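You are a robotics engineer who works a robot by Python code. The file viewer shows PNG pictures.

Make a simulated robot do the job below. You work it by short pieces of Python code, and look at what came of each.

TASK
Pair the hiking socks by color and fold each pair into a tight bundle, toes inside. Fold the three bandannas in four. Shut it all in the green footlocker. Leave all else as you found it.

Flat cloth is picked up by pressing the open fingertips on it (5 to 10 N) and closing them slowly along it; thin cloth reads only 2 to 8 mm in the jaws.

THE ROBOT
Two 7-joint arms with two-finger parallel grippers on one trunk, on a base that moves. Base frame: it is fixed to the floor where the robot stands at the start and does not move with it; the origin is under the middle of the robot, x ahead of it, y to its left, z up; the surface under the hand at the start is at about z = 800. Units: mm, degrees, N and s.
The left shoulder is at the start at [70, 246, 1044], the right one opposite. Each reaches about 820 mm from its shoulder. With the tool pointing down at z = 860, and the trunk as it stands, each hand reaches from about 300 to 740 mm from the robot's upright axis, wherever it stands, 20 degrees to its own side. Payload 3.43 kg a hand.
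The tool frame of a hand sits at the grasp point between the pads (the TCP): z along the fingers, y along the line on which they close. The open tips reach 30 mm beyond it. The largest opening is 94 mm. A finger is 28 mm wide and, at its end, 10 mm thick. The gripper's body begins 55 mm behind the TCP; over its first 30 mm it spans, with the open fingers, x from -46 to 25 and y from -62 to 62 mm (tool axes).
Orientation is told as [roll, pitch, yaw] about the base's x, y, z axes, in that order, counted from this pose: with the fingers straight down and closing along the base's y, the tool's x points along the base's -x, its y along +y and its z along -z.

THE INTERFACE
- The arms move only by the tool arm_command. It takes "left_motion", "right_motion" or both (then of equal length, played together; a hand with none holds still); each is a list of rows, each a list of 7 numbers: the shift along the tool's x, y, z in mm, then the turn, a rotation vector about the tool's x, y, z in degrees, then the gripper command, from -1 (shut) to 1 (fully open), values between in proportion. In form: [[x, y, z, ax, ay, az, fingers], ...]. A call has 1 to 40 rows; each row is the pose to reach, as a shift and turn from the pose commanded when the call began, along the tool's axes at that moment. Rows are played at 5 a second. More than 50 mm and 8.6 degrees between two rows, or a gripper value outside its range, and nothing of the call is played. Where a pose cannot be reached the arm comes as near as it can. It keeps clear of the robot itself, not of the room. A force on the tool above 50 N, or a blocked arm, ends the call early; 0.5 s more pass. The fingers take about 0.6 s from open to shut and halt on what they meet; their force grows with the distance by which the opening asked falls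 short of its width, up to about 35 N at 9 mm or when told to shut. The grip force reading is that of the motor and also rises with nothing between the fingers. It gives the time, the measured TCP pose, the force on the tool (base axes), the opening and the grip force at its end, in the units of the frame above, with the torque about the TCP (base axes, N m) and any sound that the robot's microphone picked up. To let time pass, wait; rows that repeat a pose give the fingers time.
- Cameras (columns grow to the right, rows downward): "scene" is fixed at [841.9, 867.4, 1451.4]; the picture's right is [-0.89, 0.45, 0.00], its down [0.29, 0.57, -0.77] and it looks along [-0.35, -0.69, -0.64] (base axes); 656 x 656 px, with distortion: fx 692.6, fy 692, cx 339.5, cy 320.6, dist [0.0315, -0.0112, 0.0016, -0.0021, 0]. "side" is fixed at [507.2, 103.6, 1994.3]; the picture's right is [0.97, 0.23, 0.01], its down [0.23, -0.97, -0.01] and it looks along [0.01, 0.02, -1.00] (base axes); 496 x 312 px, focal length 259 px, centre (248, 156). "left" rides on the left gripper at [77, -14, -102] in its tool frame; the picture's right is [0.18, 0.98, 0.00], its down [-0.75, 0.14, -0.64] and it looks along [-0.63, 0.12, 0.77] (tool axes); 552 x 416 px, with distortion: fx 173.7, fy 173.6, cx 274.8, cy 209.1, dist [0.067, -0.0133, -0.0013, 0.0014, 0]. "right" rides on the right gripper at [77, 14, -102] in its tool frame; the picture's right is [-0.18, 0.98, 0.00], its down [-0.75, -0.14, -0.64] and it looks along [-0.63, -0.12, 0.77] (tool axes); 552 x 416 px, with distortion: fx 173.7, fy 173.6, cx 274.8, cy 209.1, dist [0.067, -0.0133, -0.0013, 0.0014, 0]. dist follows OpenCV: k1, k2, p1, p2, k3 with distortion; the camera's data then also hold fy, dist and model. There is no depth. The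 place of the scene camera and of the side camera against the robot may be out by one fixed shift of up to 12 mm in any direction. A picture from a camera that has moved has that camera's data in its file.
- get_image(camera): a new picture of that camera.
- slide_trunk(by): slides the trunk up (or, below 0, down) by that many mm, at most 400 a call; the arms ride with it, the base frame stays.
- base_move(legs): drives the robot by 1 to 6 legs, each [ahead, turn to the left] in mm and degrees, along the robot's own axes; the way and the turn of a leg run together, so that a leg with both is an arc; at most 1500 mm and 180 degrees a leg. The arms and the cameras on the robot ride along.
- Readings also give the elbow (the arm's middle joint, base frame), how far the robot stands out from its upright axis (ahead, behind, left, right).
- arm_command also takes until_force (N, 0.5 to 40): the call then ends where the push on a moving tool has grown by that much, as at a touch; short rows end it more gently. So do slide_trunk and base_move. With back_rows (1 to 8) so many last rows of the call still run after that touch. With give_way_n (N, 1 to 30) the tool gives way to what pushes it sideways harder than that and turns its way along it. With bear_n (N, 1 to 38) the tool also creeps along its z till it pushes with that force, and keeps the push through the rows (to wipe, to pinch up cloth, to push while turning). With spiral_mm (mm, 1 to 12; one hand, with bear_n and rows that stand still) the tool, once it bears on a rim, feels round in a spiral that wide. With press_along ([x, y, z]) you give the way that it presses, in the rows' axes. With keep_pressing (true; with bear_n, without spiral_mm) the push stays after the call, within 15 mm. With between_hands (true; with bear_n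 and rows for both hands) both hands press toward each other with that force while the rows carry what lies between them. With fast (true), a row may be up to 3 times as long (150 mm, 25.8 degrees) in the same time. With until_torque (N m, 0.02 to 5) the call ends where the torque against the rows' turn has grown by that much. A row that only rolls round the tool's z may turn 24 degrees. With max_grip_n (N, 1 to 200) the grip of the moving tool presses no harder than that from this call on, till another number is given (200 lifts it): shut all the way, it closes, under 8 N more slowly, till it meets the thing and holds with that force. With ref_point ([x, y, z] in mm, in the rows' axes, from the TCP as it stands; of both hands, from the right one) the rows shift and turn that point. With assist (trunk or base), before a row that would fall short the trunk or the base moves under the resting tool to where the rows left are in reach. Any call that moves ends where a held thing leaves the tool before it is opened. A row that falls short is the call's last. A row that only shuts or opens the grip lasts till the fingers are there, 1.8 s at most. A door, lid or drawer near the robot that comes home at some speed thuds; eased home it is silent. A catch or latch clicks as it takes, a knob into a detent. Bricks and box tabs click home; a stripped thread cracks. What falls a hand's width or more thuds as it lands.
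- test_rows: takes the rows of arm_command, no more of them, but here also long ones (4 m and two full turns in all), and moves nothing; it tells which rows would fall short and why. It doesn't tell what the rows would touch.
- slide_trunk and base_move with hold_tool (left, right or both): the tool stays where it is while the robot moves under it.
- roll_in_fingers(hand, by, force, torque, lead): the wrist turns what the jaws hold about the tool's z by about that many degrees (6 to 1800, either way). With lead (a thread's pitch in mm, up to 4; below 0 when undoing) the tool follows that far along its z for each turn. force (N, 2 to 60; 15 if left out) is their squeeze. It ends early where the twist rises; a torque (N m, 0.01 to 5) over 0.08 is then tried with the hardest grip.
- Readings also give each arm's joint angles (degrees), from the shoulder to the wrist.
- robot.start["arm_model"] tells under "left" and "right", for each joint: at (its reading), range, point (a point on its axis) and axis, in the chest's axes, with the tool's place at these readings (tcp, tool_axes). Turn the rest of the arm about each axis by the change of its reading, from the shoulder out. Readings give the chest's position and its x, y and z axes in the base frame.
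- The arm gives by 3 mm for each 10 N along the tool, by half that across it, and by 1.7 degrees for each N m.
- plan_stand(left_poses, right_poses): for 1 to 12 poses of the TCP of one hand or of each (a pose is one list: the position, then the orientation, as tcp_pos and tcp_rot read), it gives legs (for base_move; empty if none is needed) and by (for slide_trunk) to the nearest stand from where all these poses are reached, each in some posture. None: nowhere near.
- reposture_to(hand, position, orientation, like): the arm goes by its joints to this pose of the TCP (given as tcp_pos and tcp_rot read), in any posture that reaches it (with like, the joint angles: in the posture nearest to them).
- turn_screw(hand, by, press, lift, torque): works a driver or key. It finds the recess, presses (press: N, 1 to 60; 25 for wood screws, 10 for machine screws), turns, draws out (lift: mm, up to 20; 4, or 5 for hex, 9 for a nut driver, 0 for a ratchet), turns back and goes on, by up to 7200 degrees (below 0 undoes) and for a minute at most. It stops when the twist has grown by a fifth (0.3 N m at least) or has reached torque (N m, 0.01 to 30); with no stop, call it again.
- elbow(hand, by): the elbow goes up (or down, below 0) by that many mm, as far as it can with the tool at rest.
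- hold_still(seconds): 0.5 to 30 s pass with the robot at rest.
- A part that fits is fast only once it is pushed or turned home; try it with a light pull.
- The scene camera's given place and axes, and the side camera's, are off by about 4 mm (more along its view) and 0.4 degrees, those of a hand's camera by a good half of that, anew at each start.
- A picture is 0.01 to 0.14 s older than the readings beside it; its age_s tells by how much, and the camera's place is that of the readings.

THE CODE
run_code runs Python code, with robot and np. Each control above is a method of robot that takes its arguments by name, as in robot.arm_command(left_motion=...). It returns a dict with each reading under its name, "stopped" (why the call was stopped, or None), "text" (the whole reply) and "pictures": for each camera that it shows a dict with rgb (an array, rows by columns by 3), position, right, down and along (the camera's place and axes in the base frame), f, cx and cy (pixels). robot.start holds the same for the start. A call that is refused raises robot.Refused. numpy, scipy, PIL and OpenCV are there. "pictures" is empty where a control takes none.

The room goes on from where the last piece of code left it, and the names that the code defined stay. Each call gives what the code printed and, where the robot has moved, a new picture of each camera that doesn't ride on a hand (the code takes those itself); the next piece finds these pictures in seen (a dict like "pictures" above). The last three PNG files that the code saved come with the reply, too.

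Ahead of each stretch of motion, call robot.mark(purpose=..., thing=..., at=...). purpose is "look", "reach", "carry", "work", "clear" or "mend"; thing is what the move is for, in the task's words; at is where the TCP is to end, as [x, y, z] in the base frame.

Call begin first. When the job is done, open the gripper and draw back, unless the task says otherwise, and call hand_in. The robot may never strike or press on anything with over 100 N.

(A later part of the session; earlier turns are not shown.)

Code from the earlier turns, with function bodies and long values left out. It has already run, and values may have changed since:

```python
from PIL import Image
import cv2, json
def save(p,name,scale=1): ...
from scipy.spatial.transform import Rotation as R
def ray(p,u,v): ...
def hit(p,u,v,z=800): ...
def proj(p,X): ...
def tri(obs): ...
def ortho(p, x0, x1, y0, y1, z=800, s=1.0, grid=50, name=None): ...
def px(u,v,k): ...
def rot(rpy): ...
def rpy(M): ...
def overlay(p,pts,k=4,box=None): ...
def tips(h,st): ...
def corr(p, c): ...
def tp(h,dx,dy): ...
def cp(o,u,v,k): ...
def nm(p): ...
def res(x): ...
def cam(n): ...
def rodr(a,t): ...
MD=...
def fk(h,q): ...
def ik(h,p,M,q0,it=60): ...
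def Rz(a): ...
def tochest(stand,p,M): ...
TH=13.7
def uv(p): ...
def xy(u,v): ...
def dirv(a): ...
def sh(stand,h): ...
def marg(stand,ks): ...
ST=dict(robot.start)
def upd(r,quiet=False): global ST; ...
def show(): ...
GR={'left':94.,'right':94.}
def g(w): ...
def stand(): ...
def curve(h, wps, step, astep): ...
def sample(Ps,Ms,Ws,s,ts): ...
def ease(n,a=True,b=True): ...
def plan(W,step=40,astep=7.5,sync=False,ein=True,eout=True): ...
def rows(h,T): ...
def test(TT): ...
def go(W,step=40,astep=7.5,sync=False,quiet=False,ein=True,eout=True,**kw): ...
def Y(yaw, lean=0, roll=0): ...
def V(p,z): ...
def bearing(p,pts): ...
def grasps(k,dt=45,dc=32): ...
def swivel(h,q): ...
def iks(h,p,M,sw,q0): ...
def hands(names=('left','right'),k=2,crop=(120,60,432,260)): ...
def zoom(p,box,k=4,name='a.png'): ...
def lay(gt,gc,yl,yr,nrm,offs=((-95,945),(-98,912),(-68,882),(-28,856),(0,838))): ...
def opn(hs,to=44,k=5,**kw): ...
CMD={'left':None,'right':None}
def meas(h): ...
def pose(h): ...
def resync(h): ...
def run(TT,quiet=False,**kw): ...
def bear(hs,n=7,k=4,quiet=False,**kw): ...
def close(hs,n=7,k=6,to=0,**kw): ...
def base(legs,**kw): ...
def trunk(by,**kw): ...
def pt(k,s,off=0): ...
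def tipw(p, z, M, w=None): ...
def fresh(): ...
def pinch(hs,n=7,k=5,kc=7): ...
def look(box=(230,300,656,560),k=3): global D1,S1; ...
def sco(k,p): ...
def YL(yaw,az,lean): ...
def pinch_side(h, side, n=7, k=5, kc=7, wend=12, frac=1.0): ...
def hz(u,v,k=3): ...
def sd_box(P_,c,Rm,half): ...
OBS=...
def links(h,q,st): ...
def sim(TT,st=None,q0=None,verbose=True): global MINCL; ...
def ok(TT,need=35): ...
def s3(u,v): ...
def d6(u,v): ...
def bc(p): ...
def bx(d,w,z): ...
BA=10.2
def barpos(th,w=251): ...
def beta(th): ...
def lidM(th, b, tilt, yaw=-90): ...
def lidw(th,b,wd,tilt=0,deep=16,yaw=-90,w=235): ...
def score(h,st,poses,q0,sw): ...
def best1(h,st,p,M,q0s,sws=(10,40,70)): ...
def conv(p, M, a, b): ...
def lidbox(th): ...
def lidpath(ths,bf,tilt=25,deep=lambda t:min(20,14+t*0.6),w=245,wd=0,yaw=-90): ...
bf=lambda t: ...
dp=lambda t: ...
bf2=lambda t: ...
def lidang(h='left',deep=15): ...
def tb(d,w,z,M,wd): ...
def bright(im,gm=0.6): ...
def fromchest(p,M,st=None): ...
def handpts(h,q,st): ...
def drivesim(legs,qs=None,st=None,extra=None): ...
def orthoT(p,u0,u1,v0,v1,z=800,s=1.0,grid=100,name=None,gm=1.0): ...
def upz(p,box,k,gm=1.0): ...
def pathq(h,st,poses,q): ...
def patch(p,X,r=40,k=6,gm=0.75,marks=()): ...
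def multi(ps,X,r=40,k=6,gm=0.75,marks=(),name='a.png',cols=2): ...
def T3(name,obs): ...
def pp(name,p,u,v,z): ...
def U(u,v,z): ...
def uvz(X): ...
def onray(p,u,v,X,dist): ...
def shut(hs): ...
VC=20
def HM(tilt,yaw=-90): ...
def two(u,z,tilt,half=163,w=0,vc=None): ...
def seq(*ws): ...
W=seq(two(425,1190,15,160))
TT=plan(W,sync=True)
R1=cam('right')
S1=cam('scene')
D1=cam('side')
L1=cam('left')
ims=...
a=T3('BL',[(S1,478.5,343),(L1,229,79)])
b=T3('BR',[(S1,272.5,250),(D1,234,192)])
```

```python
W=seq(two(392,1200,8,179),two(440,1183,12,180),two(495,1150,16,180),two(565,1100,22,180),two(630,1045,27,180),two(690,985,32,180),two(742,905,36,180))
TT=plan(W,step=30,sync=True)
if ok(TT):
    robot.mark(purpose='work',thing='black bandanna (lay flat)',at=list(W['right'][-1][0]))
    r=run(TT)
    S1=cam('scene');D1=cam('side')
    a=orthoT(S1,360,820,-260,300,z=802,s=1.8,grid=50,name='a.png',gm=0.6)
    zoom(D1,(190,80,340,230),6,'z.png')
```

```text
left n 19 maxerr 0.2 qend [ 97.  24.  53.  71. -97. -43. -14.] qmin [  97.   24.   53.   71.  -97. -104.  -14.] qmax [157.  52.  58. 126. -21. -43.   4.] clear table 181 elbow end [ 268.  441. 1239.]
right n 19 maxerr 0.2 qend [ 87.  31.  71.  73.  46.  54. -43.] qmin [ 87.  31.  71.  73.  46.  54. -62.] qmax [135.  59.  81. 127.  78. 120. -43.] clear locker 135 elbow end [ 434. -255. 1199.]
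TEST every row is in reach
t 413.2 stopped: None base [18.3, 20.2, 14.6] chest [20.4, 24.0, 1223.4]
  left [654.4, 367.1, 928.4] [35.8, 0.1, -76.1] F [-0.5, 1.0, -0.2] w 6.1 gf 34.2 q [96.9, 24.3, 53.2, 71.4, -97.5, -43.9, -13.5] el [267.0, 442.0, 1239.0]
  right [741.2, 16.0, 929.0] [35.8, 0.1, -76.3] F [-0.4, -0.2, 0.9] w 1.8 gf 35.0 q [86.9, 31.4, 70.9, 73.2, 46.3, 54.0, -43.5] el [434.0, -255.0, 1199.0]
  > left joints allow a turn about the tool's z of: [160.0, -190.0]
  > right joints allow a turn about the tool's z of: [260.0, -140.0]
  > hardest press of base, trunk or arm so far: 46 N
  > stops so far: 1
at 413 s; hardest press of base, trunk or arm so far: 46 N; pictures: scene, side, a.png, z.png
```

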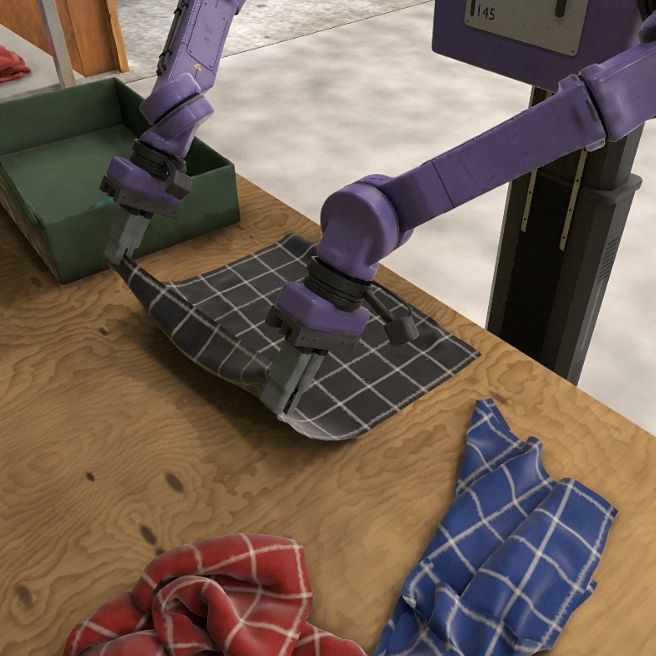

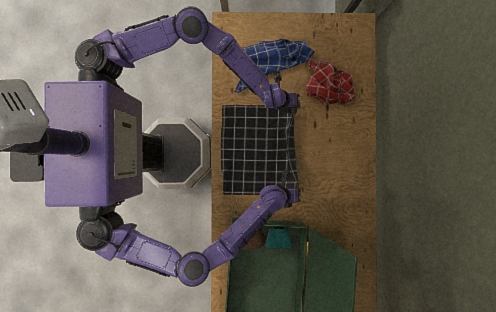

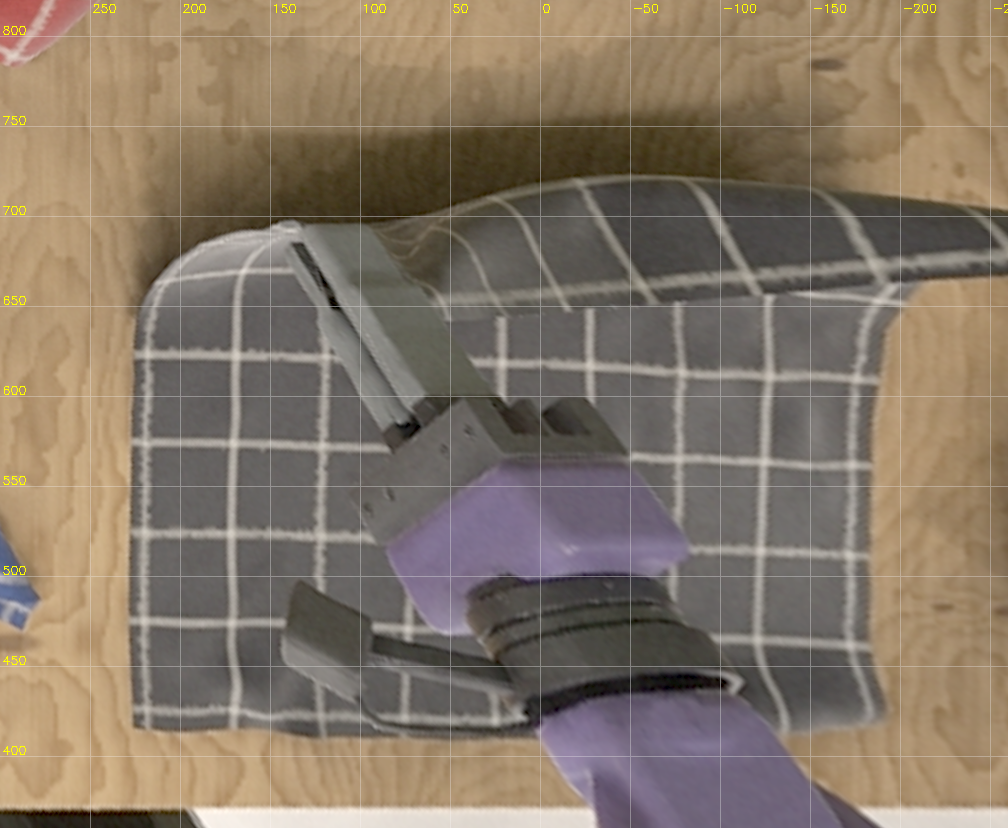

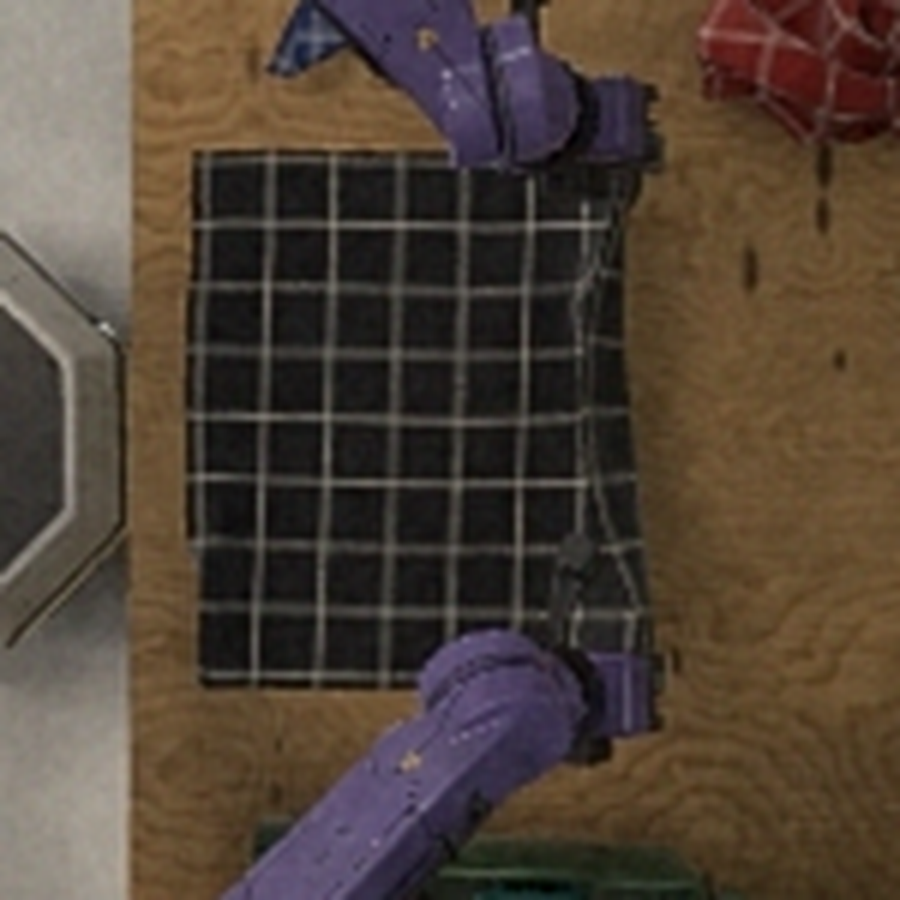

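```python
def twoc(uL,vL,uR,vR,z,tilt,w=0,dy=0):
    M=HM(tilt,-90+dy);return {'left':tipw(xy(uL,vL),z,M,w),'right':tipw(xy(uR,vR),z,M,w)}
W=seq(twoc(700,202,698,-161,932,34),twoc(610,203,604,-163,945,34),twoc(520,204,512,-164,908,40),twoc(462,204,452,-165,858,46),twoc(434,204,423,-165,826,48))
TT=plan(W,step=28,sync=True)
if ok(TT):
    robot.mark(purpose='work',thing='black bandanna (first fold)',at=list(W['right'][-1][0]))
    r=run(TT)
    S1=cam('scene');D1=cam('side');L1=cam('left');R1=cam('right')
    a=orthoT(S1,360,720,-260,300,z=805,s=1.8,grid=50,name='a.png',gm=0.6)
    zoom(D1,(190,80,340,230),6,'z.png')
    Image.fromarray(np.hstack([bright(L1['rgb'],0.6),bright(R1['rgb'],0.6)])).save('b.png')
```

```text
left n 16 maxerr 0.2 qend [  85.   46.   38.  131. -159.  -89.   60.] qmin [  85.   26.   38.   74. -159.  -89.  -13.] qmax [112.  49.  53. 133. -96. -45.  60.] clear table 89 elbow end [ 182.  522. 1183.]
right n 16 maxerr 0.3 qend [ 77.  53.  45. 133. -36.  91.   1.] qmin [ 77.  33.  45.  77. -36.  56. -43.] qmax [ 98.  58.  70. 135.  46.  91.   1.] clear table 93 elbow end [ 380. -363. 1160.]
TEST every row is in reach
t 420.2 stopped: None base [18.3, 20.2, 14.6] chest [20.2, 23.8, 1222.8]
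  left [349.4, 296.3, 846.8] [47.8, 0.0, -76.1] F [1.4, 1.2, 0.3] w 6.5 gf 35.2 q [84.5, 47.5, 39.5, 131.9, -158.8, -88.7, 58.5] el [176.0, 526.0, 1180.0]
  right [427.6, -64.7, 846.1] [48.1, 0.2, -76.2] F [0.2, -0.3, 0.2] w 1.8 gf 35.4 q [76.4, 53.4, 45.5, 133.6, -36.1, 91.0, 0.9] el [378.0, -365.0, 1158.0]
  > left joints allow a turn about the tool's z of: [180.0, -130.0]
  > right joints allow a turn about the tool's z of: [190.0, -220.0]
  > hardest press of base, trunk or arm so far: 46 N
  > stops so far: 1
at 421 s; hardest press of base, trunk or arm so far: 46 N; pictures: scene, side, a.png, z.png, b.png
```

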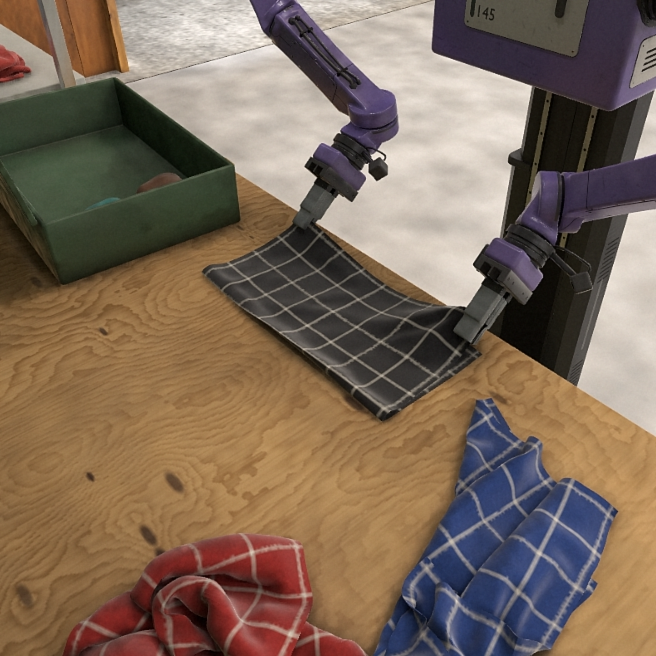

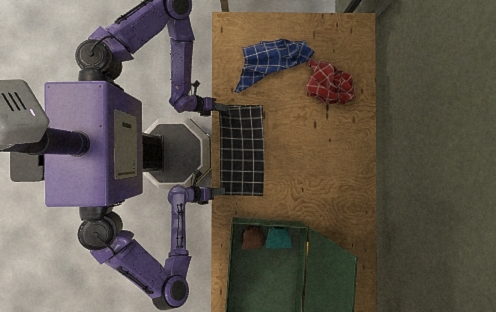

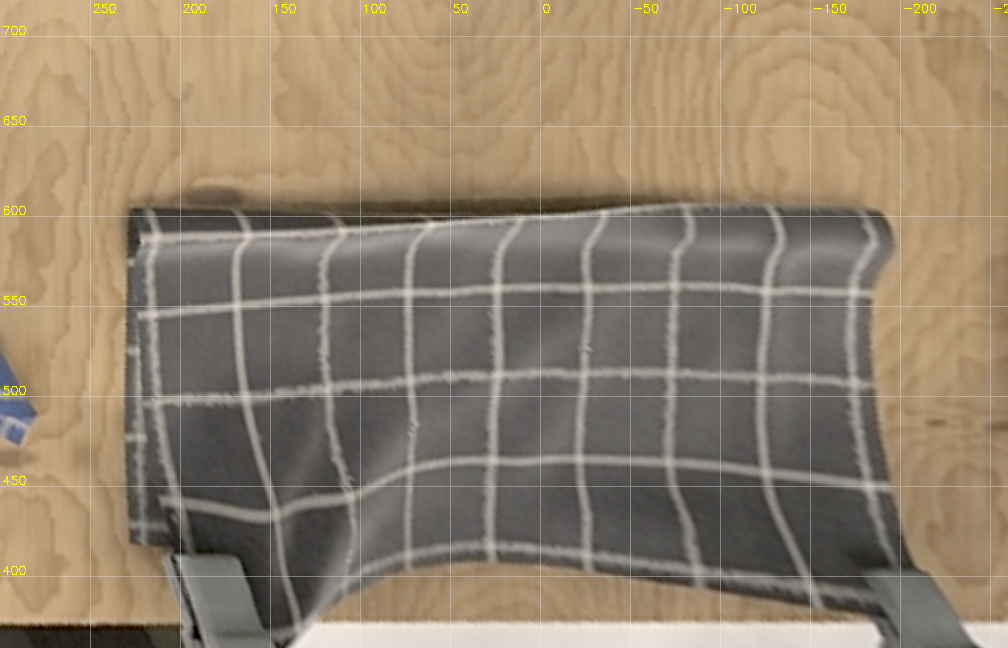

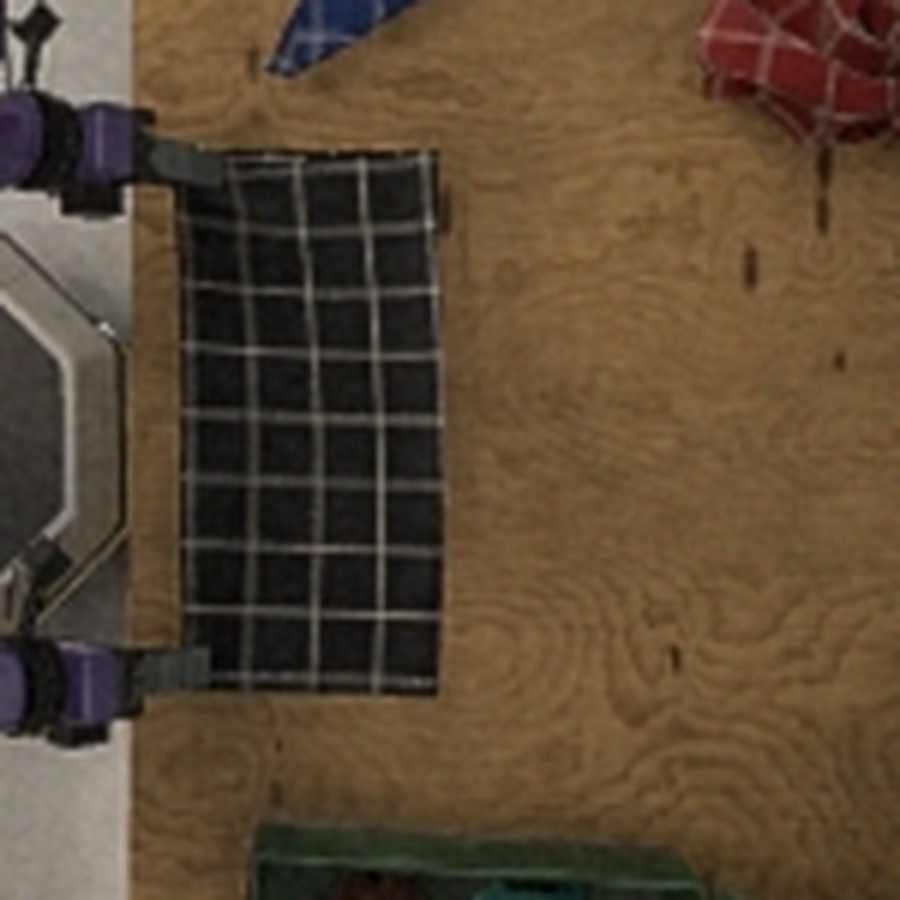

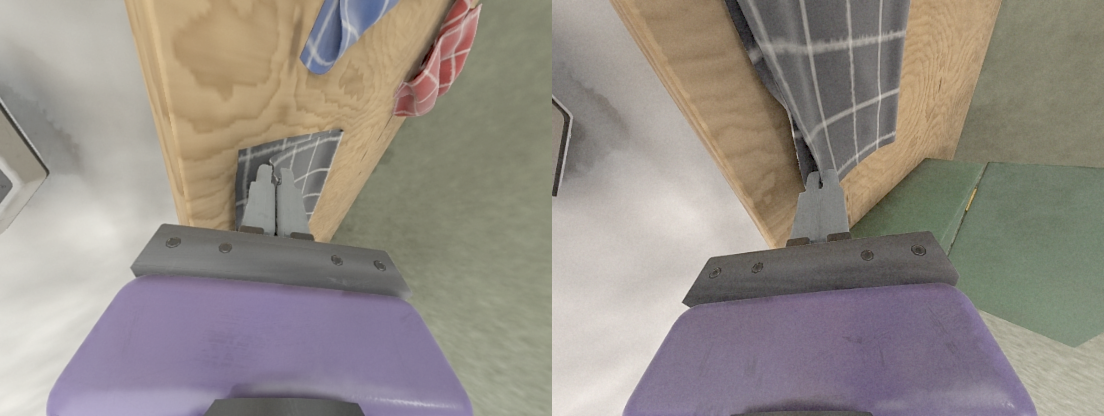

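```python
def handcloud(p,M,w=10):
    pts=[];rad=[]
    for y in(-1,1):
        for z in(24,0,-30): pts.append([0,y*(w/2+5),z]);rad.append(12)
    for y in(-45,0,45):
        for z in(-72,-100): pts.append([5,y,z]);rad.append(22)
    pts+=[[-28,0,-75],[-28,0,-100],[90,0,-110],[55,0,-125],[0,0,-140],[0,0,-190]];rad+=[22,22,26,12,45,55]
    return np.array(pts,float)@M.T+p,np.array(rad,float)
def lockerboxes():
    B=Rz(BA);f=lambda d0,d1,w0,w1,z0,z1:(bx((d0+d1)/2,(w0+w1)/2,(z0+z1)/2),B,np.array([(d1-d0)/2,(w1-w0)/2,(z1-z0)/2]))
    return {'front':f(0,8,0,492,800,910),'back':f(310,320,0,492,800,910),'lwall':f(0,318,0,8,800,910),'rwall':f(0,318,484,492,800,910),'lid':OBS['lid'],'socks':f(40,270,15,130,800,875)}
LB=lockerboxes()
def pairq(st,PL,q0):
    # PL: {hand:[(p,M),..]} ; returns worst error, joint margin, arm-arm gap, gap to the locker
    q=dict(q0);n=len(PL['left']);err=0;mg=999;gap=999;lk=(999,None)
    for i in range(n):
        cl={}
        for h in PL:
            p,M=PL[h][i][:2];q[h],e=ik(h,*tochest(st,p,M),q[h]);err=max(err,e);rg=MD[h]['rg']
            mg=min(mg,(q[h]-rg[:,0]).min(),(rg[:,1]-q[h]).min())
            a,ra=links(h,q[h],st);b,rb=handcloud(p,M);cl[h]=(np.vstack([a[:-2],b]),np.r_[ra[:-2],rb])
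            for k,o in LB.items():
                c=(sd_box(cl[h][0],*o)-cl[h][1]).min()
                if c<lk[0]: lk=(round(c),h,k)
        D=np.linalg.norm(cl['left'][0][:,None]-cl['right'][0][None],axis=2)-cl['left'][1][:,None]-cl['right'][1][None]
        gap=min(gap,D.min())
    return round(float(err),1),round(mg),round(gap),lk,q
def interp(A,B,n):
    S_=Slerp([0,1],R.from_matrix([A[1],B[1]]));return [(A[0]+(B[0]-A[0])*t,S_(t).as_matrix()) for t in np.linspace(0,1,n+1)[1:]]
from scipy.spatial.transform import Slerp
def chain(ws,n=5):
    out=[]
    for a,b in zip(ws[:-1],ws[1:]): out+=interp(a,b,n)
    return out
st0=stand();qn={h:np.array(ST[h+'_joint angles']) for h in('left','right')}
res={}
for far in('left','right'):
    near='right' if far=='left' else 'left'
    ws={h:[pose(h),(pose(h)[0]+[0,0,90],pose(h)[1])] for h in qn}
    ws[far]+=[tipw(xy(585,24),880,Y(TH,0)),tipw(xy(585,24),802,Y(TH,0)),tipw(xy(585,24),1140,Y(TH,-5))]
    ws[near]+=[tipw(xy(422,23),880,Y(TH,-10)),tipw(xy(422,23),802,Y(TH,-10)),tipw(xy(422,23),1140,Y(TH,-12))]
    r=pairq(st0,{h:chain(w) for h,w in ws.items()},qn);res[far]=(r[4],{h:w[-1] for h,w in ws.items()});print(far,r[:4],{h:x.round(0) for h,x in r[4].items()})
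```

```text
left (31.1, 3, 12, (114, 'right', 'front')) {'left': array([  99.,    9.,  101.,   69.,  -45., -128.,  104.]), 'right': array([  89.,   18.,  114.,  113.,   25.,  148., -148.])}
right (31.1, 3, 5, (114, 'right', 'front')) {'left': array([  98.,   21.,  105.,  113.,  -40., -131.,  138.]), 'right': array([  98.,   10.,  101.,   69.,   43.,  129., -166.])}
at 421 s; hardest press of base, trunk or arm so far: 46 N; pictures: none, as the robot has not moved
```

```python
def foldposes(far,un=422,uf=585,vm=23):
    near='right' if far=='left' else 'left';ws={}
    for h in('left','right'):
        p,M=pose(h);s=1 if h=='left' else -1;u=uf if h==far else un
        ws[h]=[(p,M),(p-28*M[:,2]+[0,0,8],M),tipw(xy((u+440)/2,vm+s*140),900,YL(TH-50,TH+180,18)),tipw(xy(u,vm),860,Y(TH,0 if h==far else -10)),tipw(xy(u,vm),802,Y(TH,0 if h==far else -10))]
        ws[h].append(tipw(xy(u+20,vm),1130,YL(TH,TH+180-s*45,15 if h==far else 25)))
    return ws
for far in('left','right'):
    ws=foldposes(far);q=qn
    for i in range(5):
        r=pairq(st0,{h:chain(w[i:i+2]) for h,w in ws.items()},q);q=r[4];print(far,i,r[:3],{h:x.round(0) for h,x in q.items()})
    res[far]=(q,{h:w[-1] for h,w in ws.items()})
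def LM(tilt,back=0): return R.from_rotvec(np.radians(tilt)*np.r_[dirv(BA+180),0]).as_matrix()@Y(BA,back)
def boxposes(far,dn=65,df=228,zf=822,wend=225):
    out={}
    for h in('left','right'):
        d=df if h==far else dn;bk=0 if h==far else -3
        out[h]=[tipw(bx(d,wend+w,0)[:2],zf+z,LM(t,bk)) for w,z,t in((200,300,15),(215,200,15),(185,170,15),(130,120,18),(60,55,20),(0,0,20))]
    return out
print(boxposes('left')['left'][-1][1][:,2],dirv(BA-90))
for far in('left','right'):
  for (u,v,hd) in[(236,-194,-45),(200,-260,-45),(170,-300,-35),(150,-350,-25),(120,-420,-15),(200,-200,-60),(140,-260,-50)]:
    st=(*xy(u,v),TH+hd,1223);q,last=res[far];bp=boxposes(far)
    PL={h:chain([conv(*last[h][:2],st0,st)]+bp[h]) for h in bp}
    r=pairq(st,PL,q);print(far,(u,v,hd),r[:4])
```

```text
left 0 (0.0, 4, 202) {'left': array([  86.,   51.,   39.,  138., -157.,  -93.,   58.]), 'right': array([ 79.,  56.,  44., 140., -38.,  96.,  -3.])}
left 1 (3.0, 3, 164) {'left': array([ 97.,  43.,  64., 116., -93., -75.,  50.]), 'right': array([ 96.,  49.,  62., 133.,  33.,  83., -62.])}
left 2 (0.1, 15, 20) {'left': array([ 86.,   5.,  70.,  61., -60., -83.,  79.]), 'right': array([  93.,   16.,   63.,  110.,   51.,   77., -101.])}
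left 3 (0.2, 24, 20) {'left': array([ 79.,   1.,  68.,  53., -64., -78.,  74.]), 'right': array([ 86.,  13.,  59., 104.,  46.,  73., -99.])}
left 4 (0.2, 19, 20) {'left': array([110.,  18.,  82.,  76., -46., -93.,  85.]), 'right': array([ 115.,   37.,   86.,  123.,   72.,   83., -114.])}
right 0 (0.0, 4, 202) {'left': array([  86.,   51.,   39.,  138., -157.,  -93.,   58.]), 'right': array([ 79.,  56.,  44., 140., -38.,  96.,  -3.])}
right 1 (0.4, 4, 142) {'left': array([ 94.,  50.,  64., 132., -99., -83.,  63.]), 'right': array([104.,  41.,  56., 117.,  49.,  70., -65.])}
right 2 (0.2, 16, 13) {'left': array([ 86.,  19.,  69., 110., -88., -85., 121.]), 'right': array([  91.,    3.,   61.,   62.,   84.,   77., -146.])}
right 3 (0.2, 23, 20) {'left': array([ 79.,  17.,  66., 104., -96., -80., 119.]), 'right': array([  84.,    0.,   59.,   54.,   83.,   72., -147.])}
right 4 (0.2, 20, 20) {'left': array([109.,  37.,  92., 123., -61., -88., 114.]), 'right': array([ 117.,   17.,   72.,   77.,   89.,   86., -148.])}
[ 0.1 -0.3 -0.9] [ 0.2 -1. ]
left (236, -194, -45) (113.0, 3, 5, (10, 'right', 'socks'))
left (200, -260, -45) (82.3, 3, 5, (10, 'right', 'socks'))
left (170, -300, -35) (50.4, 3, 5, (10, 'right', 'socks'))
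left (150, -350, -25) (5.5, 3, 5, (10, 'right', 'socks'))
left (120, -420, -15) (10.9, 3, 5, (10, 'right', 'socks'))
left (200, -200, -60) (130.9, 3, 1, (10, 'right', 'socks'))
left (140, -260, -50) (83.3, 3, 4, (10, 'right', 'socks'))
right (236, -194, -45) (145.3, 3, -69, (10, 'left', 'socks'))
right (200, -260, -45) (123.1, 3, -82, (10, 'left', 'socks'))
right (170, -300, -35) (91.6, 3, -83, (10, 'left', 'socks'))
right (150, -350, -25) (80.7, 3, -47, (10, 'left', 'socks'))
right (120, -420, -15) (45.5, 3, -40, (10, 'left', 'socks'))
right (200, -200, -60) (156.6, 3, -107, (10, 'left', 'socks'))
right (140, -260, -50) (127.3, 3, -95, (10, 'left', 'socks'))
at 421 s; hardest press of base, trunk or arm so far: 46 N; pictures: none, as the robot has not moved
```

```python
far='left';q,last=res[far];bp=boxposes(far)
out=[]
for hd in(-15,-25,-35,-45,-55):
  for u in(140,190,240):
    for v in(-300,-360,-420,-480):
        st=(*xy(u,v),TH+hd,1223)
        PL={h:chain([conv(*last[h][:2],st0,st)]+bp[h],3) for h in bp}
        r=pairq(st,PL,q)
        if r[0]<3: out.append(((u,v,hd),r[:3],{h:x.round(0) for h,x in r[4].items()}))
for o in out: print(o)
```

```text
((140, -480, -15), (0.5, 10, 5), {'left': array([ 82.,  36.,  69.,  88., -71., -54.,  74.]), 'right': array([  88.,  -13.,   59.,   83.,   58.,   95., -123.])})
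((190, -420, -15), (0.2, 9, 5), {'left': array([ 86.,  27.,  62.,  92., -76., -48.,  87.]), 'right': array([  87.,    1.,   60.,  103.,   49.,   97., -116.])})
((190, -480, -15), (0.4, 11, 5), {'left': array([ 85.,  39.,  64.,  99., -79., -50.,  84.]), 'right': array([  88.,  -11.,   59.,   93.,   55.,   96., -114.])})
((140, -420, -25), (0.5, 7, 5), {'left': array([ 85.,  42.,  65.,  92., -75., -50.,  83.]), 'right': array([  88.,  -14.,   59.,   83.,   57.,   93., -130.])})
((140, -480, -25), (0.5, 3, 5), {'left': array([ 83.,  53.,  66.,  99., -77., -51.,  79.]), 'right': array([  76.,  -20.,   68.,   73.,   40.,  107., -138.])})
((190, -360, -25), (0.4, 3, 5), {'left': array([ 89.,  31.,  59.,  94., -79., -45.,  96.]), 'right': array([  95.,   -3.,   54.,  101.,   56.,   87., -120.])})
((190, -420, -25), (0.4, 10, 5), {'left': array([ 88.,  43.,  61., 103., -84., -47.,  95.]), 'right': array([  89.,  -11.,   59.,   94.,   53.,   95., -122.])})
((190, -480, -25), (0.4, 3, 5), {'left': array([ 86.,  55.,  61., 109., -86., -48.,  90.]), 'right': array([  84.,  -20.,   62.,   85.,   51.,  100., -124.])})
((240, -360, -25), (0.2, 3, 5), {'left': array([ 92.,  29.,  55., 102., -89., -43., 110.]), 'right': array([  91.,    1.,   56.,  111.,   47.,   94., -116.])})
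((240, -420, -25), (0.4, 8, 5), {'left': array([ 91.,  42.,  56., 111., -94., -45., 108.]), 'right': array([  88.,   -9.,   59.,  104.,   49.,   97., -115.])})
((240, -480, -25), (0.5, 3, 5), {'left': array([ 89.,  55.,  56., 118., -97., -47., 102.]), 'right': array([  87.,  -20.,   60.,   95.,   53.,   98., -114.])})
((140, -420, -35), (0.4, 3, 5), {'left': array([ 86.,  58.,  63., 103., -82., -48.,  88.]), 'right': array([  74.,  -20.,   69.,   73.,   35.,  107., -147.])})
((190, -420, -35), (0.5, 3, 5), {'left': array([ 89.,  59.,  58., 112., -92., -46., 100.]), 'right': array([  86.,  -20.,   60.,   86.,   50.,   97., -131.])})
((190, -480, -35), (0.4, 3, 5), {'left': array([ 88.,  71.,  57., 118., -93., -47.,  93.]), 'right': array([  48.,  -20.,   84.,   77.,  -12.,  137., -167.])})
((240, -360, -35), (0.5, 3, 5), {'left': array([ 93.,  45.,  53., 112., -98., -44., 118.]), 'right': array([ 103.,  -17.,   50.,  104.,   66.,   76., -115.])})
((240, -420, -35), (0.4, 4, 5), {'left': array([  91.,   58.,   53.,  120., -102.,  -46.,  114.]), 'right': array([  90.,  -19.,   58.,   97.,   53.,   94., -121.])})
((240, -480, -35), (0.4, 3, 5), {'left': array([  90.,   72.,   52.,  126., -104.,  -47.,  106.]), 'right': array([  66.,  -20.,   70.,   88.,   20.,  121., -139.])})
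((190, -420, -45), (2.1, 3, 5), {'left': array([ 90.,  77.,  54., 120., -98., -46., 103.]), 'right': array([  56.,  -20.,   79.,   78.,    1.,  127., -165.])})
((240, -420, -45), (0.5, 3, 5), {'left': array([  92.,   75.,   49.,  128., -109.,  -47.,  117.]), 'right': array([  73.,  -20.,   66.,   91.,   29.,  112., -141.])})
at 421 s; hardest press of base, trunk or arm so far: 46 N; pictures: none, as the robot has not moved
```

```python
def midW(un,vn,uf,vf,yaw=0):
    W={}
    for h in('left','right'):
        p,M=pose(h);s=1 if h=='left' else -1;u,v=(uf,vf) if h=='left' else (un,vn)
        Mp=Y(TH+yaw-180,3) if h=='left' else Y(TH+yaw,-2)
        Mm=YL(TH+(-130 if h=='left' else -50),TH+180,16)
        W[h]=[(p-3*M[:,2]+[0,0,2],M,24),(p-26*M[:,2]+[0,0,12],M,28),tipw(xy((u+450)/2,v+s*135),895,Mm,40),tipw(xy(u,v+s*8),855,Mp,44),tipw(xy(u,v),809,Mp,44)]
    return W
def liftW(z=1150,du=15):
    W={}
    for h in('left','right'):
        p,M=pose(h);t=p+30*M[:,2];u,v=uv(t)
        Mx=R.from_rotvec(np.radians(10 if h=='left' else 16)*np.r_[dirv(TH+(135 if h=='left' else 215)+90),0]).as_matrix()@M
        W[h]=[tipw(xy(u,v),900,M,0),tipw(xy(u+du,v),z,Mx,0)]
    return W
def LM2(h,tilt):
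    return R.from_rotvec(np.radians(tilt)*np.r_[dirv(BA+180),0]).as_matrix()@(Y(BA-180,9) if h=='left' else Y(BA,-1))
def boxW(dn=52,sep=158,zf=822,wend=225):
    return {h:[tipw(bx(dn+(sep if h=='left' else 0),wend+w,0)[:2],zf+z,LM2(h,t),0) for w,z,t in((200,300,12),(215,200,12),(185,170,14),(130,120,18),(60,55,20),(0,0,20))] for h in('left','right')}
W=midW(428,23,586,24);TT=plan(W,sync=True,step=36)
q=sim(TT);test(TT)
print(pairq(st0,{h:list(zip(T[0],T[1])) for h,T in TT.items()},qn)[:4])
sv=dict(CMD)
for h in W: CMD[h]=W[h][-1][:2]
W2=liftW();T2=plan(W2,sync=True);r=pairq(st0,{h:list(zip(T[0],T[1])) for h,T in T2.items()},q);print(r)
CMD.update(sv)
for (u,v,hd) in((190,-420,-20),(190,-400,-25),(180,-440,-15),(220,-390,-25)):
    st=(*xy(u,v),TH+hd,1223);bp=boxW()
    print((u,v,hd),pairq(st,{h:chain([conv(*W2[h][-1][:2],st0,st)]+bp[h],3) for h in bp},r[4]))
```

```text
left n 22 maxerr 0.5 qend [  85.    1.   59.   59.  -61.  -70. -104.] qmin [  85.    1.   39.   59. -159.  -93. -104.] qmax [114.  51.  61. 140. -58. -57.  58.] clear table 90 elbow end [ 310.  333. 1183.]
right n 22 maxerr 12.4 qend [  60.   21.   89.   99.   27.  100. -130.] qmin [  39.   21.   45.   99.  -37.   91. -131.] qmax [ 79.  65. 104. 141.  30. 108.   1.] clear table 94 elbow end [ 403. -210. 1081.]
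TEST every row is in reach
(12.4, 3, 16, (115, 'right', 'lwall'))
(0.4, 25, 17, (139, 'right', 'front'), {'left': array([118.1,  13.7,  73.8,  73.4, -37.6, -93.7, -96.3]), 'right': array([  91.9,   26.1,  111.7,  115.7,   42.2,  125. , -135.1])})
(190, -420, -20) (0.4, 3, 7, (10, 'left', 'socks'), {'left': array([ 102.9,   24.6,   41. ,  107. , -104.6,  -32. ,  -58.1]), 'right': array([  72.4,    2.1,   71.4,   99.4,   27.7,  116.4, -132.3])})
(190, -400, -25) (0.4, 3, 7, (10, 'left', 'socks'), {'left': array([ 103.7,   27.7,   39.7,  109. , -108.3,  -33.1,  -51.7]), 'right': array([  80.5,   -2.6,   65. ,   98. ,   39.8,  105.7, -128.9])})
(180, -440, -15) (0.4, 3, 7, (10, 'left', 'socks'), {'left': array([101.2,  22.3,  43.2, 102.9, -97.4, -31.5, -69.2]), 'right': array([  67.6,    4.7,   76. ,   98.8,   20.8,  122.6, -134.7])})
(220, -390, -25) (0.5, 3, 7, (10, 'left', 'socks'), {'left': array([ 105.2,   23. ,   38.3,  112.1, -114.1,  -33.7,  -40.2]), 'right': array([  81.4,    0.2,   63.4,  105.2,   38.8,  105.4, -124.4])})
at 424 s; hardest press of base, trunk or arm so far: 46 N; pictures: scene, side
```

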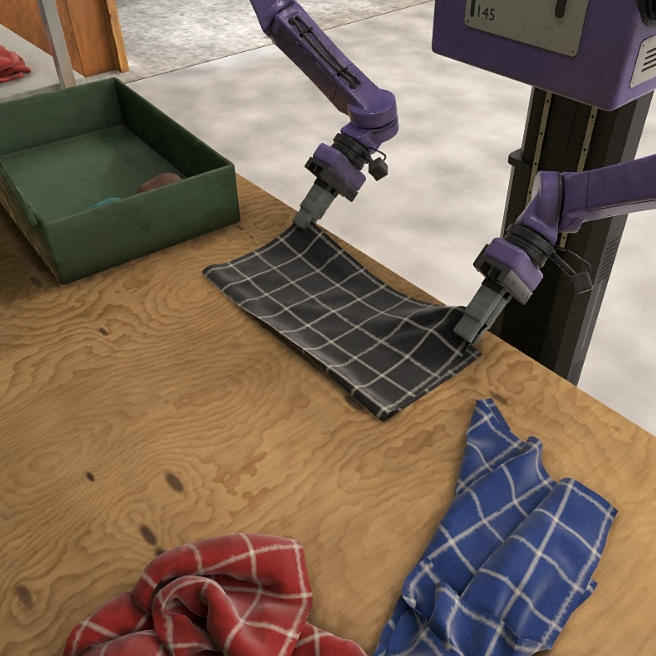

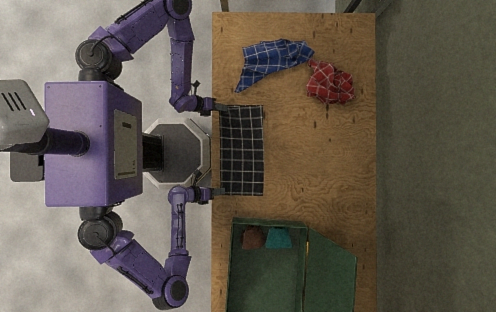

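```python
def letgo(W,w,**kw):
    # one row that only opens the fingers, then the path
    for h in W: GR[h]=w
    TT=plan(W,**kw)
    return {h:(np.vstack([pose(h)[0],T[0]]),np.concatenate([[pose(h)[1]],T[1]]),np.r_[w,T[2]]) for h,T in TT.items()}
def midW(un,vn,uf,vf,yaw=0):
    W={}
    for h in('left','right'):
        p,M=pose(h);t=p+30*M[:,2];u0,v0=uv(t);s=1 if h=='left' else -1;u,v=(uf,vf) if h=='left' else (un,vn)
        Mp=Y(TH+yaw-180,2) if h=='left' else Y(TH+yaw,-2)
        Mm=YL(TH+(-130 if h=='left' else -50),TH+180,14)
        W[h]=[tipw(xy(u0-20,v0),t[2]+22,HM(40),28),tipw(xy(u0-18,v0-s*10),t[2]+55,HM(28),32),tipw(xy((u+450)/2,v+s*120),895,Mm,40),tipw(xy(u,v+s*8),855,Mp,44),tipw(xy(u,v),809,Mp,44)]
    return W
W=midW(428,23,586,24);TT=letgo(W,24,sync=True,step=36)
if ok(TT):
    robot.mark(purpose='reach',thing='black bandanna (middle of the long edges)',at=list(W['right'][-1][0]))
    r=run(TT)
    S1=cam('scene');D1=cam('side');L1=cam('left');R1=cam('right')
    a=orthoT(S1,360,720,-260,300,z=805,s=1.8,grid=50,name='a.png',gm=0.6)
    Image.fromarray(cv2.resize(np.hstack([bright(L1['rgb'][:260],0.6),bright(R1['rgb'][:260],0.6)]),None,fx=1.4,fy=1.4,interpolation=cv2.INTER_CUBIC)).save('b.png')
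```

```text
left n 23 maxerr 0.4 qend [  82.    2.   65.   57.  -64.  -74. -104.] qmin [  82.    2.   39.   57. -159.  -88. -104.] qmax [109.  52.  66. 140. -61. -65.  58.] clear table 89 elbow end [ 307.  335. 1171.]
right n 23 maxerr 7.5 qend [  78.   18.   71.   99.   48.   82. -116.] qmin [  70.   18.   46.   99.  -36.   82. -117.] qmax [ 85.  63.  77. 141.  51.  92.   1.] clear table 93 elbow end [ 432. -189. 1154.]
TEST every row is in reach
t 432.2 stopped: None base [18.3, 20.2, 14.6] chest [20.1, 23.9, 1222.9]
  left [560.7, 162.8, 838.8] [-0.1, 1.6, -166.1] F [-0.3, 0.4, 0.5] w 43.6 gf 0.1 q [82.1, 2.3, 64.8, 57.5, -63.4, -74.8, -103.7] el [307.0, 337.0, 1171.0]
  right [409.1, 123.5, 839.2] [0.3, -1.9, 13.5] F [0.4, -0.4, -0.4] w 43.6 gf 0.0 q [89.4, 12.8, 58.6, 99.3, 62.4, 68.9, -108.4] el [438.0, -163.0, 1204.0]
  > left joints allow a turn about the tool's z of: [70.0, -300.0]
  > right joints allow a turn about the tool's z of: [360.0, -70.0]
  > hardest press of base, trunk or arm so far: 46 N
  > stops so far: 1
at 432 s; hardest press of base, trunk or arm so far: 46 N; pictures: scene, side, a.png, b.png
```

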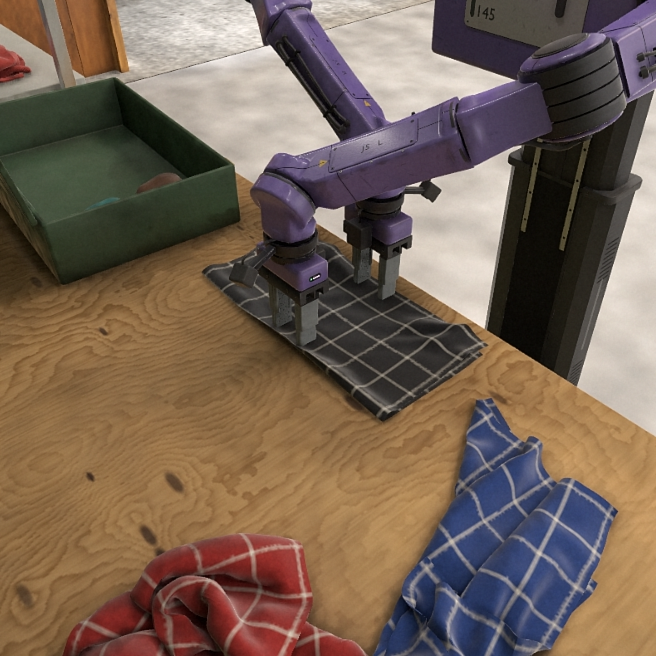

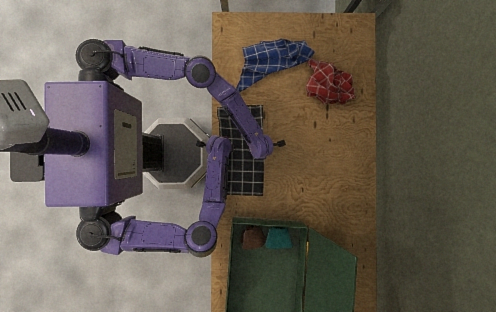

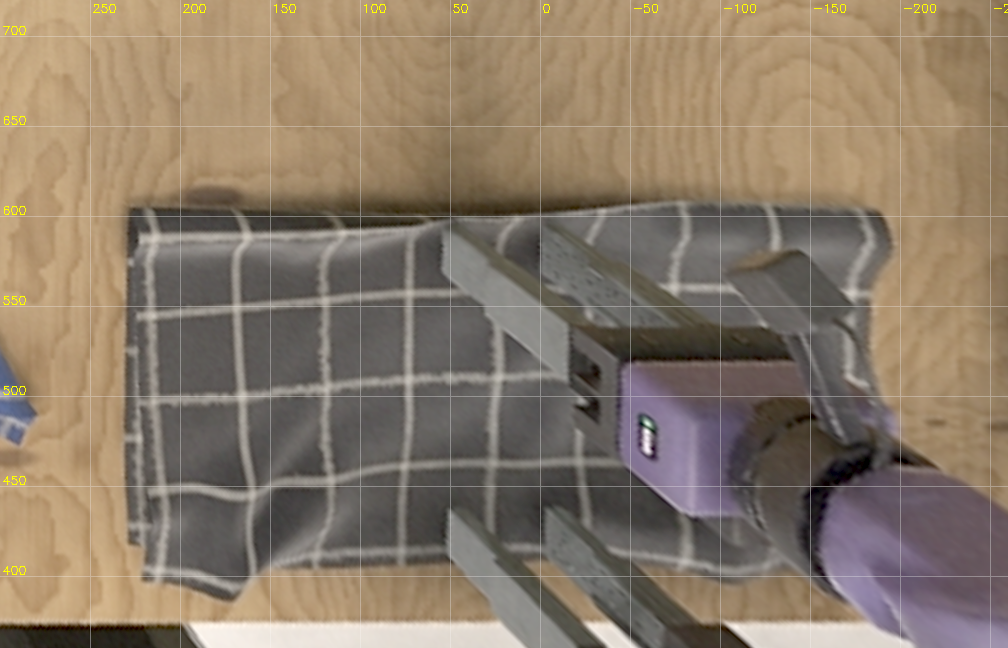

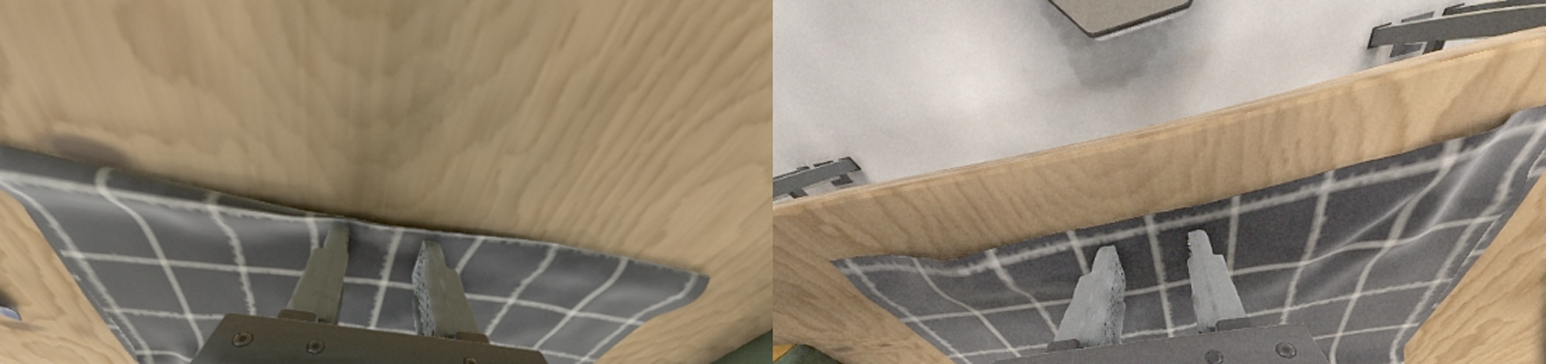

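```python
robot.mark(purpose='work',thing='black bandanna (second fold)',at=list(pose('right')[0]))
r=pinch(['left','right'],7,k=5,kc=5);show()
```

```text
bear [(832.0, 8.4), (832.2, 8.1)]
t 439.5 stopped: None base [18.3, 20.2, 14.6] chest [18.8, 23.1, 1222.9]
  left [560.9, 162.6, 832.4] [-0.2, 1.9, -166.3] F [-1.3, 0.3, 6.8] w 8.3 gf 24.9 q [81.4, 1.6, 64.2, 56.2, -63.6, -73.8, -104.7] el [307.0, 333.0, 1167.0]
  right [408.6, 123.9, 832.2] [0.1, -2.3, 13.7] F [1.3, -1.8, 6.5] w 2.2 gf 14.7 q [88.6, 12.1, 58.0, 98.2, 61.9, 68.4, -108.2] el [437.0, -160.0, 1200.0]
  > left joints allow a turn about the tool's z of: [70.0, -300.0]
  > right joints allow a turn about the tool's z of: [360.0, -70.0]
  > hardest press of base, trunk or arm so far: 46 N
  > stops so far: 1
t 439.5 stopped: None base [18.3, 20.2, 14.6] chest [18.8, 23.1, 1222.9]
  left [560.9, 162.6, 832.4] [-0.2, 1.9, -166.3] F [-1.3, 0.3, 6.8] w 8.3 gf 24.9 q [81.4, 1.6, 64.2, 56.2, -63.6, -73.8, -104.7] el [307.0, 333.0, 1167.0]
  right [408.6, 123.9, 832.2] [0.1, -2.3, 13.7] F [1.3, -1.8, 6.5] w 2.2 gf 14.7 q [88.6, 12.1, 58.0, 98.2, 61.9, 68.4, -108.2] el [437.0, -160.0, 1200.0]
  > left joints allow a turn about the tool's z of: [70.0, -300.0]
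  > right joints allow a turn about the tool's z of: [360.0, -70.0]
  > hardest press of base, trunk or arm so far: 46 N
  > stops so far: 1
at 440 s; hardest press of base, trunk or arm so far: 46 N; pictures: scene, side
```

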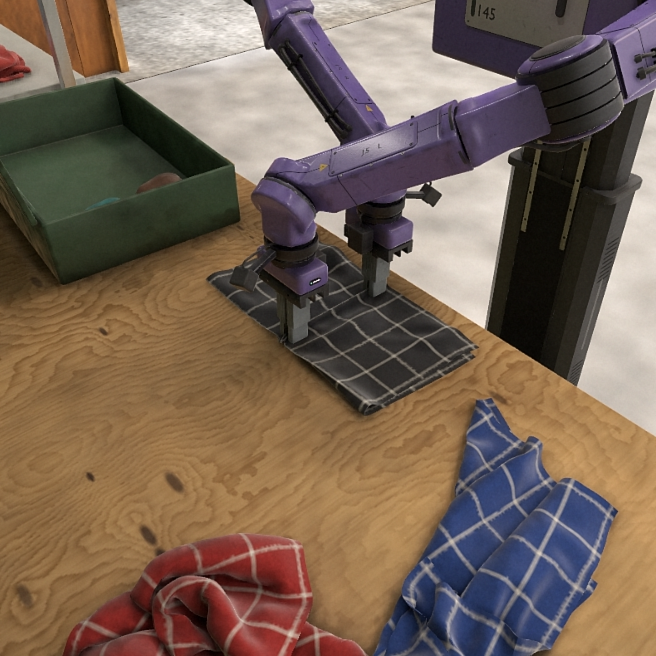

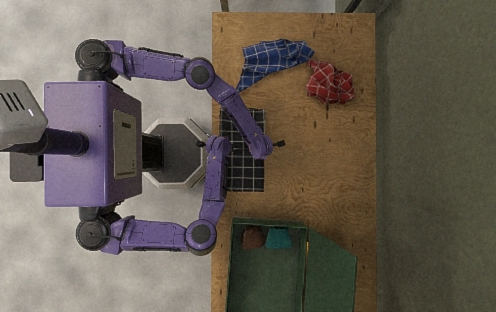

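```python
S1=cam('scene');L1=cam('left');R1=cam('right');fresh();print(ST['right_grip_width'],ST['right_gripper_force'])
a=orthoT(S1,360,720,-260,300,z=805,s=1.8,grid=50,name='a.png',gm=0.6)
ims=[patch(p,meas(h)[0]+[0,0,-25],r=70,k=5,gm=0.55) for p,h in((L1,'left'),(R1,'right'))]
Image.fromarray(np.hstack(ims)).save('b.png')
```

```text
2.2 14.7
at 440 s; hardest press of base, trunk or arm so far: 46 N; pictures: a.png, b.png
```

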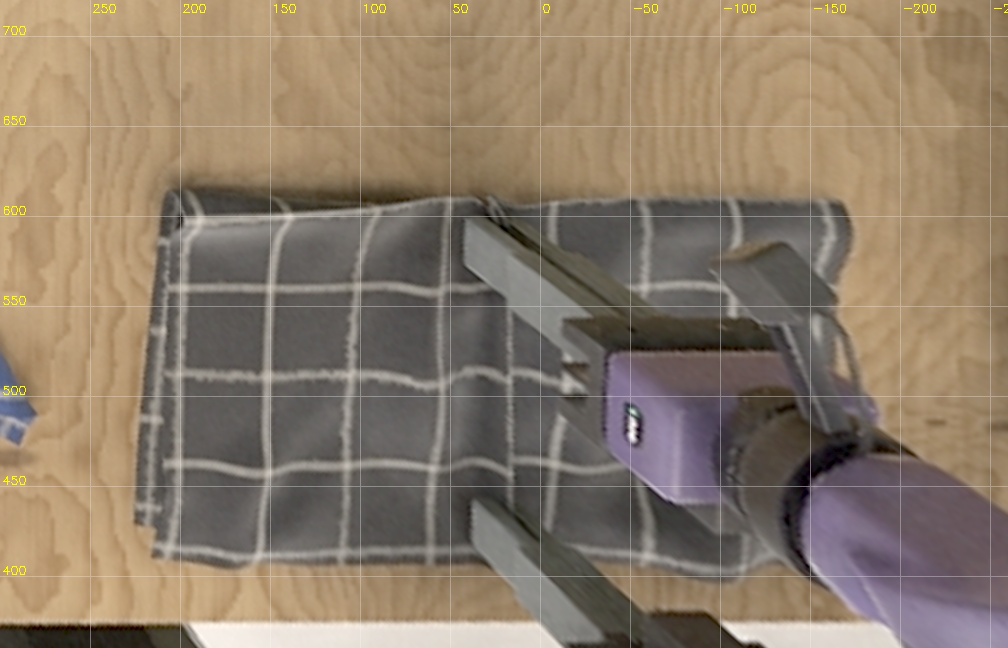

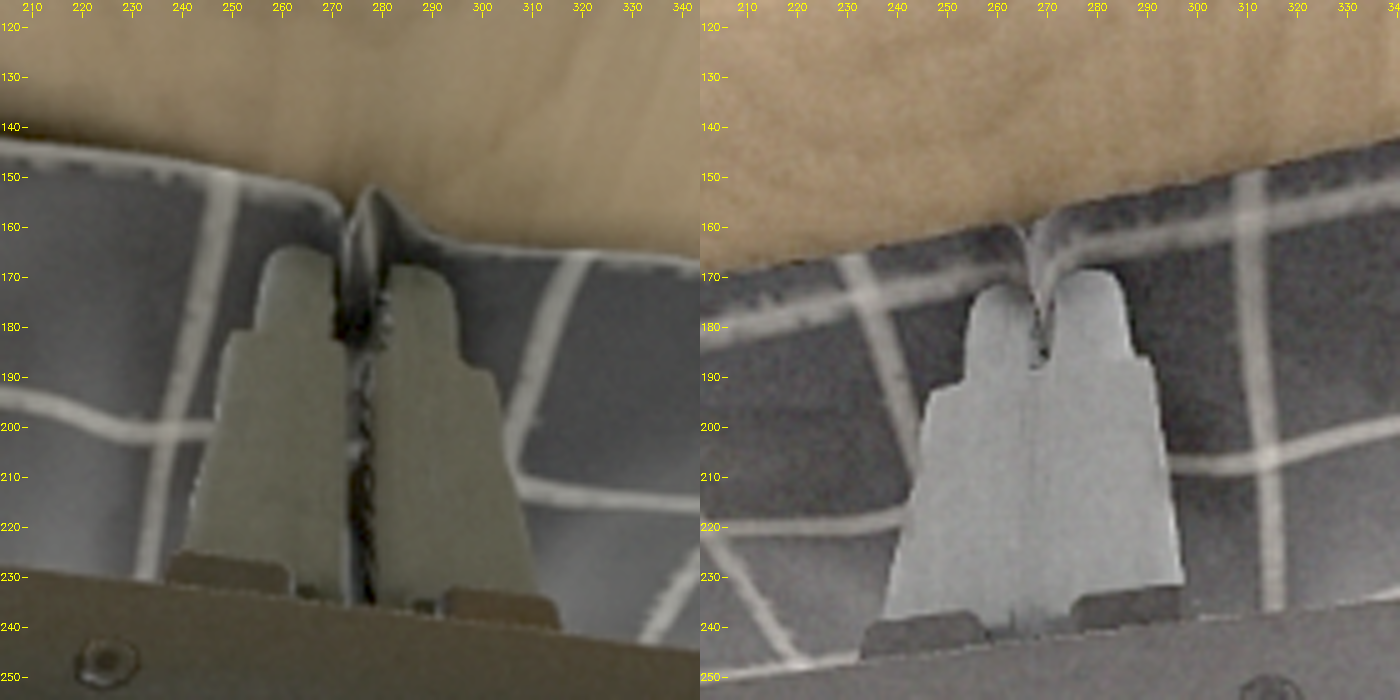

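```python
W={h:[(meas(h)[0]+[0,0,45],pose(h)[1],0)] for h in('left','right')}
TT=plan(W,step=14,sync=True);r=run(TT)
S1=cam('scene');L1=cam('left');R1=cam('right');D1=cam('side')
a=orthoT(S1,360,720,-260,300,z=805,s=1.8,grid=50,name='a.png',gm=0.6)
Image.fromarray(cv2.resize(bright(R1['rgb'][40:260,60:500],0.55),None,fx=3,fy=3,interpolation=cv2.INTER_CUBIC)).save('b.png')
Image.fromarray(bright(zoom(S1,(190,200,510,440),4,None),0.55)).save('z.png')
```

```text
t 441.1 stopped: None base [18.3, 20.2, 14.6] chest [20.2, 23.7, 1222.9]
  left [560.9, 162.9, 875.6] [-0.2, 1.8, -166.3] F [-0.1, 0.6, -0.3] w 2.5 gf 4.9 q [87.4, 4.2, 64.4, 62.6, -60.0, -76.8, -101.5] el [308.0, 347.0, 1196.9]
  right [409.8, 123.7, 875.6] [0.2, -2.2, 13.7] F [-0.5, -0.5, -1.3] w 2.2 gf 14.6 q [94.0, 14.2, 60.2, 103.0, 64.9, 71.7, -109.4] el [439.0, -170.0, 1228.0]
  > left joints allow a turn about the tool's z of: [70.0, -300.0]
  > right joints allow a turn about the tool's z of: [360.0, -60.0]
  > hardest press of base, trunk or arm so far: 46 N
  > stops so far: 1
at 441 s; hardest press of base, trunk or arm so far: 46 N; pictures: scene, side, a.png, b.png, z.png
```

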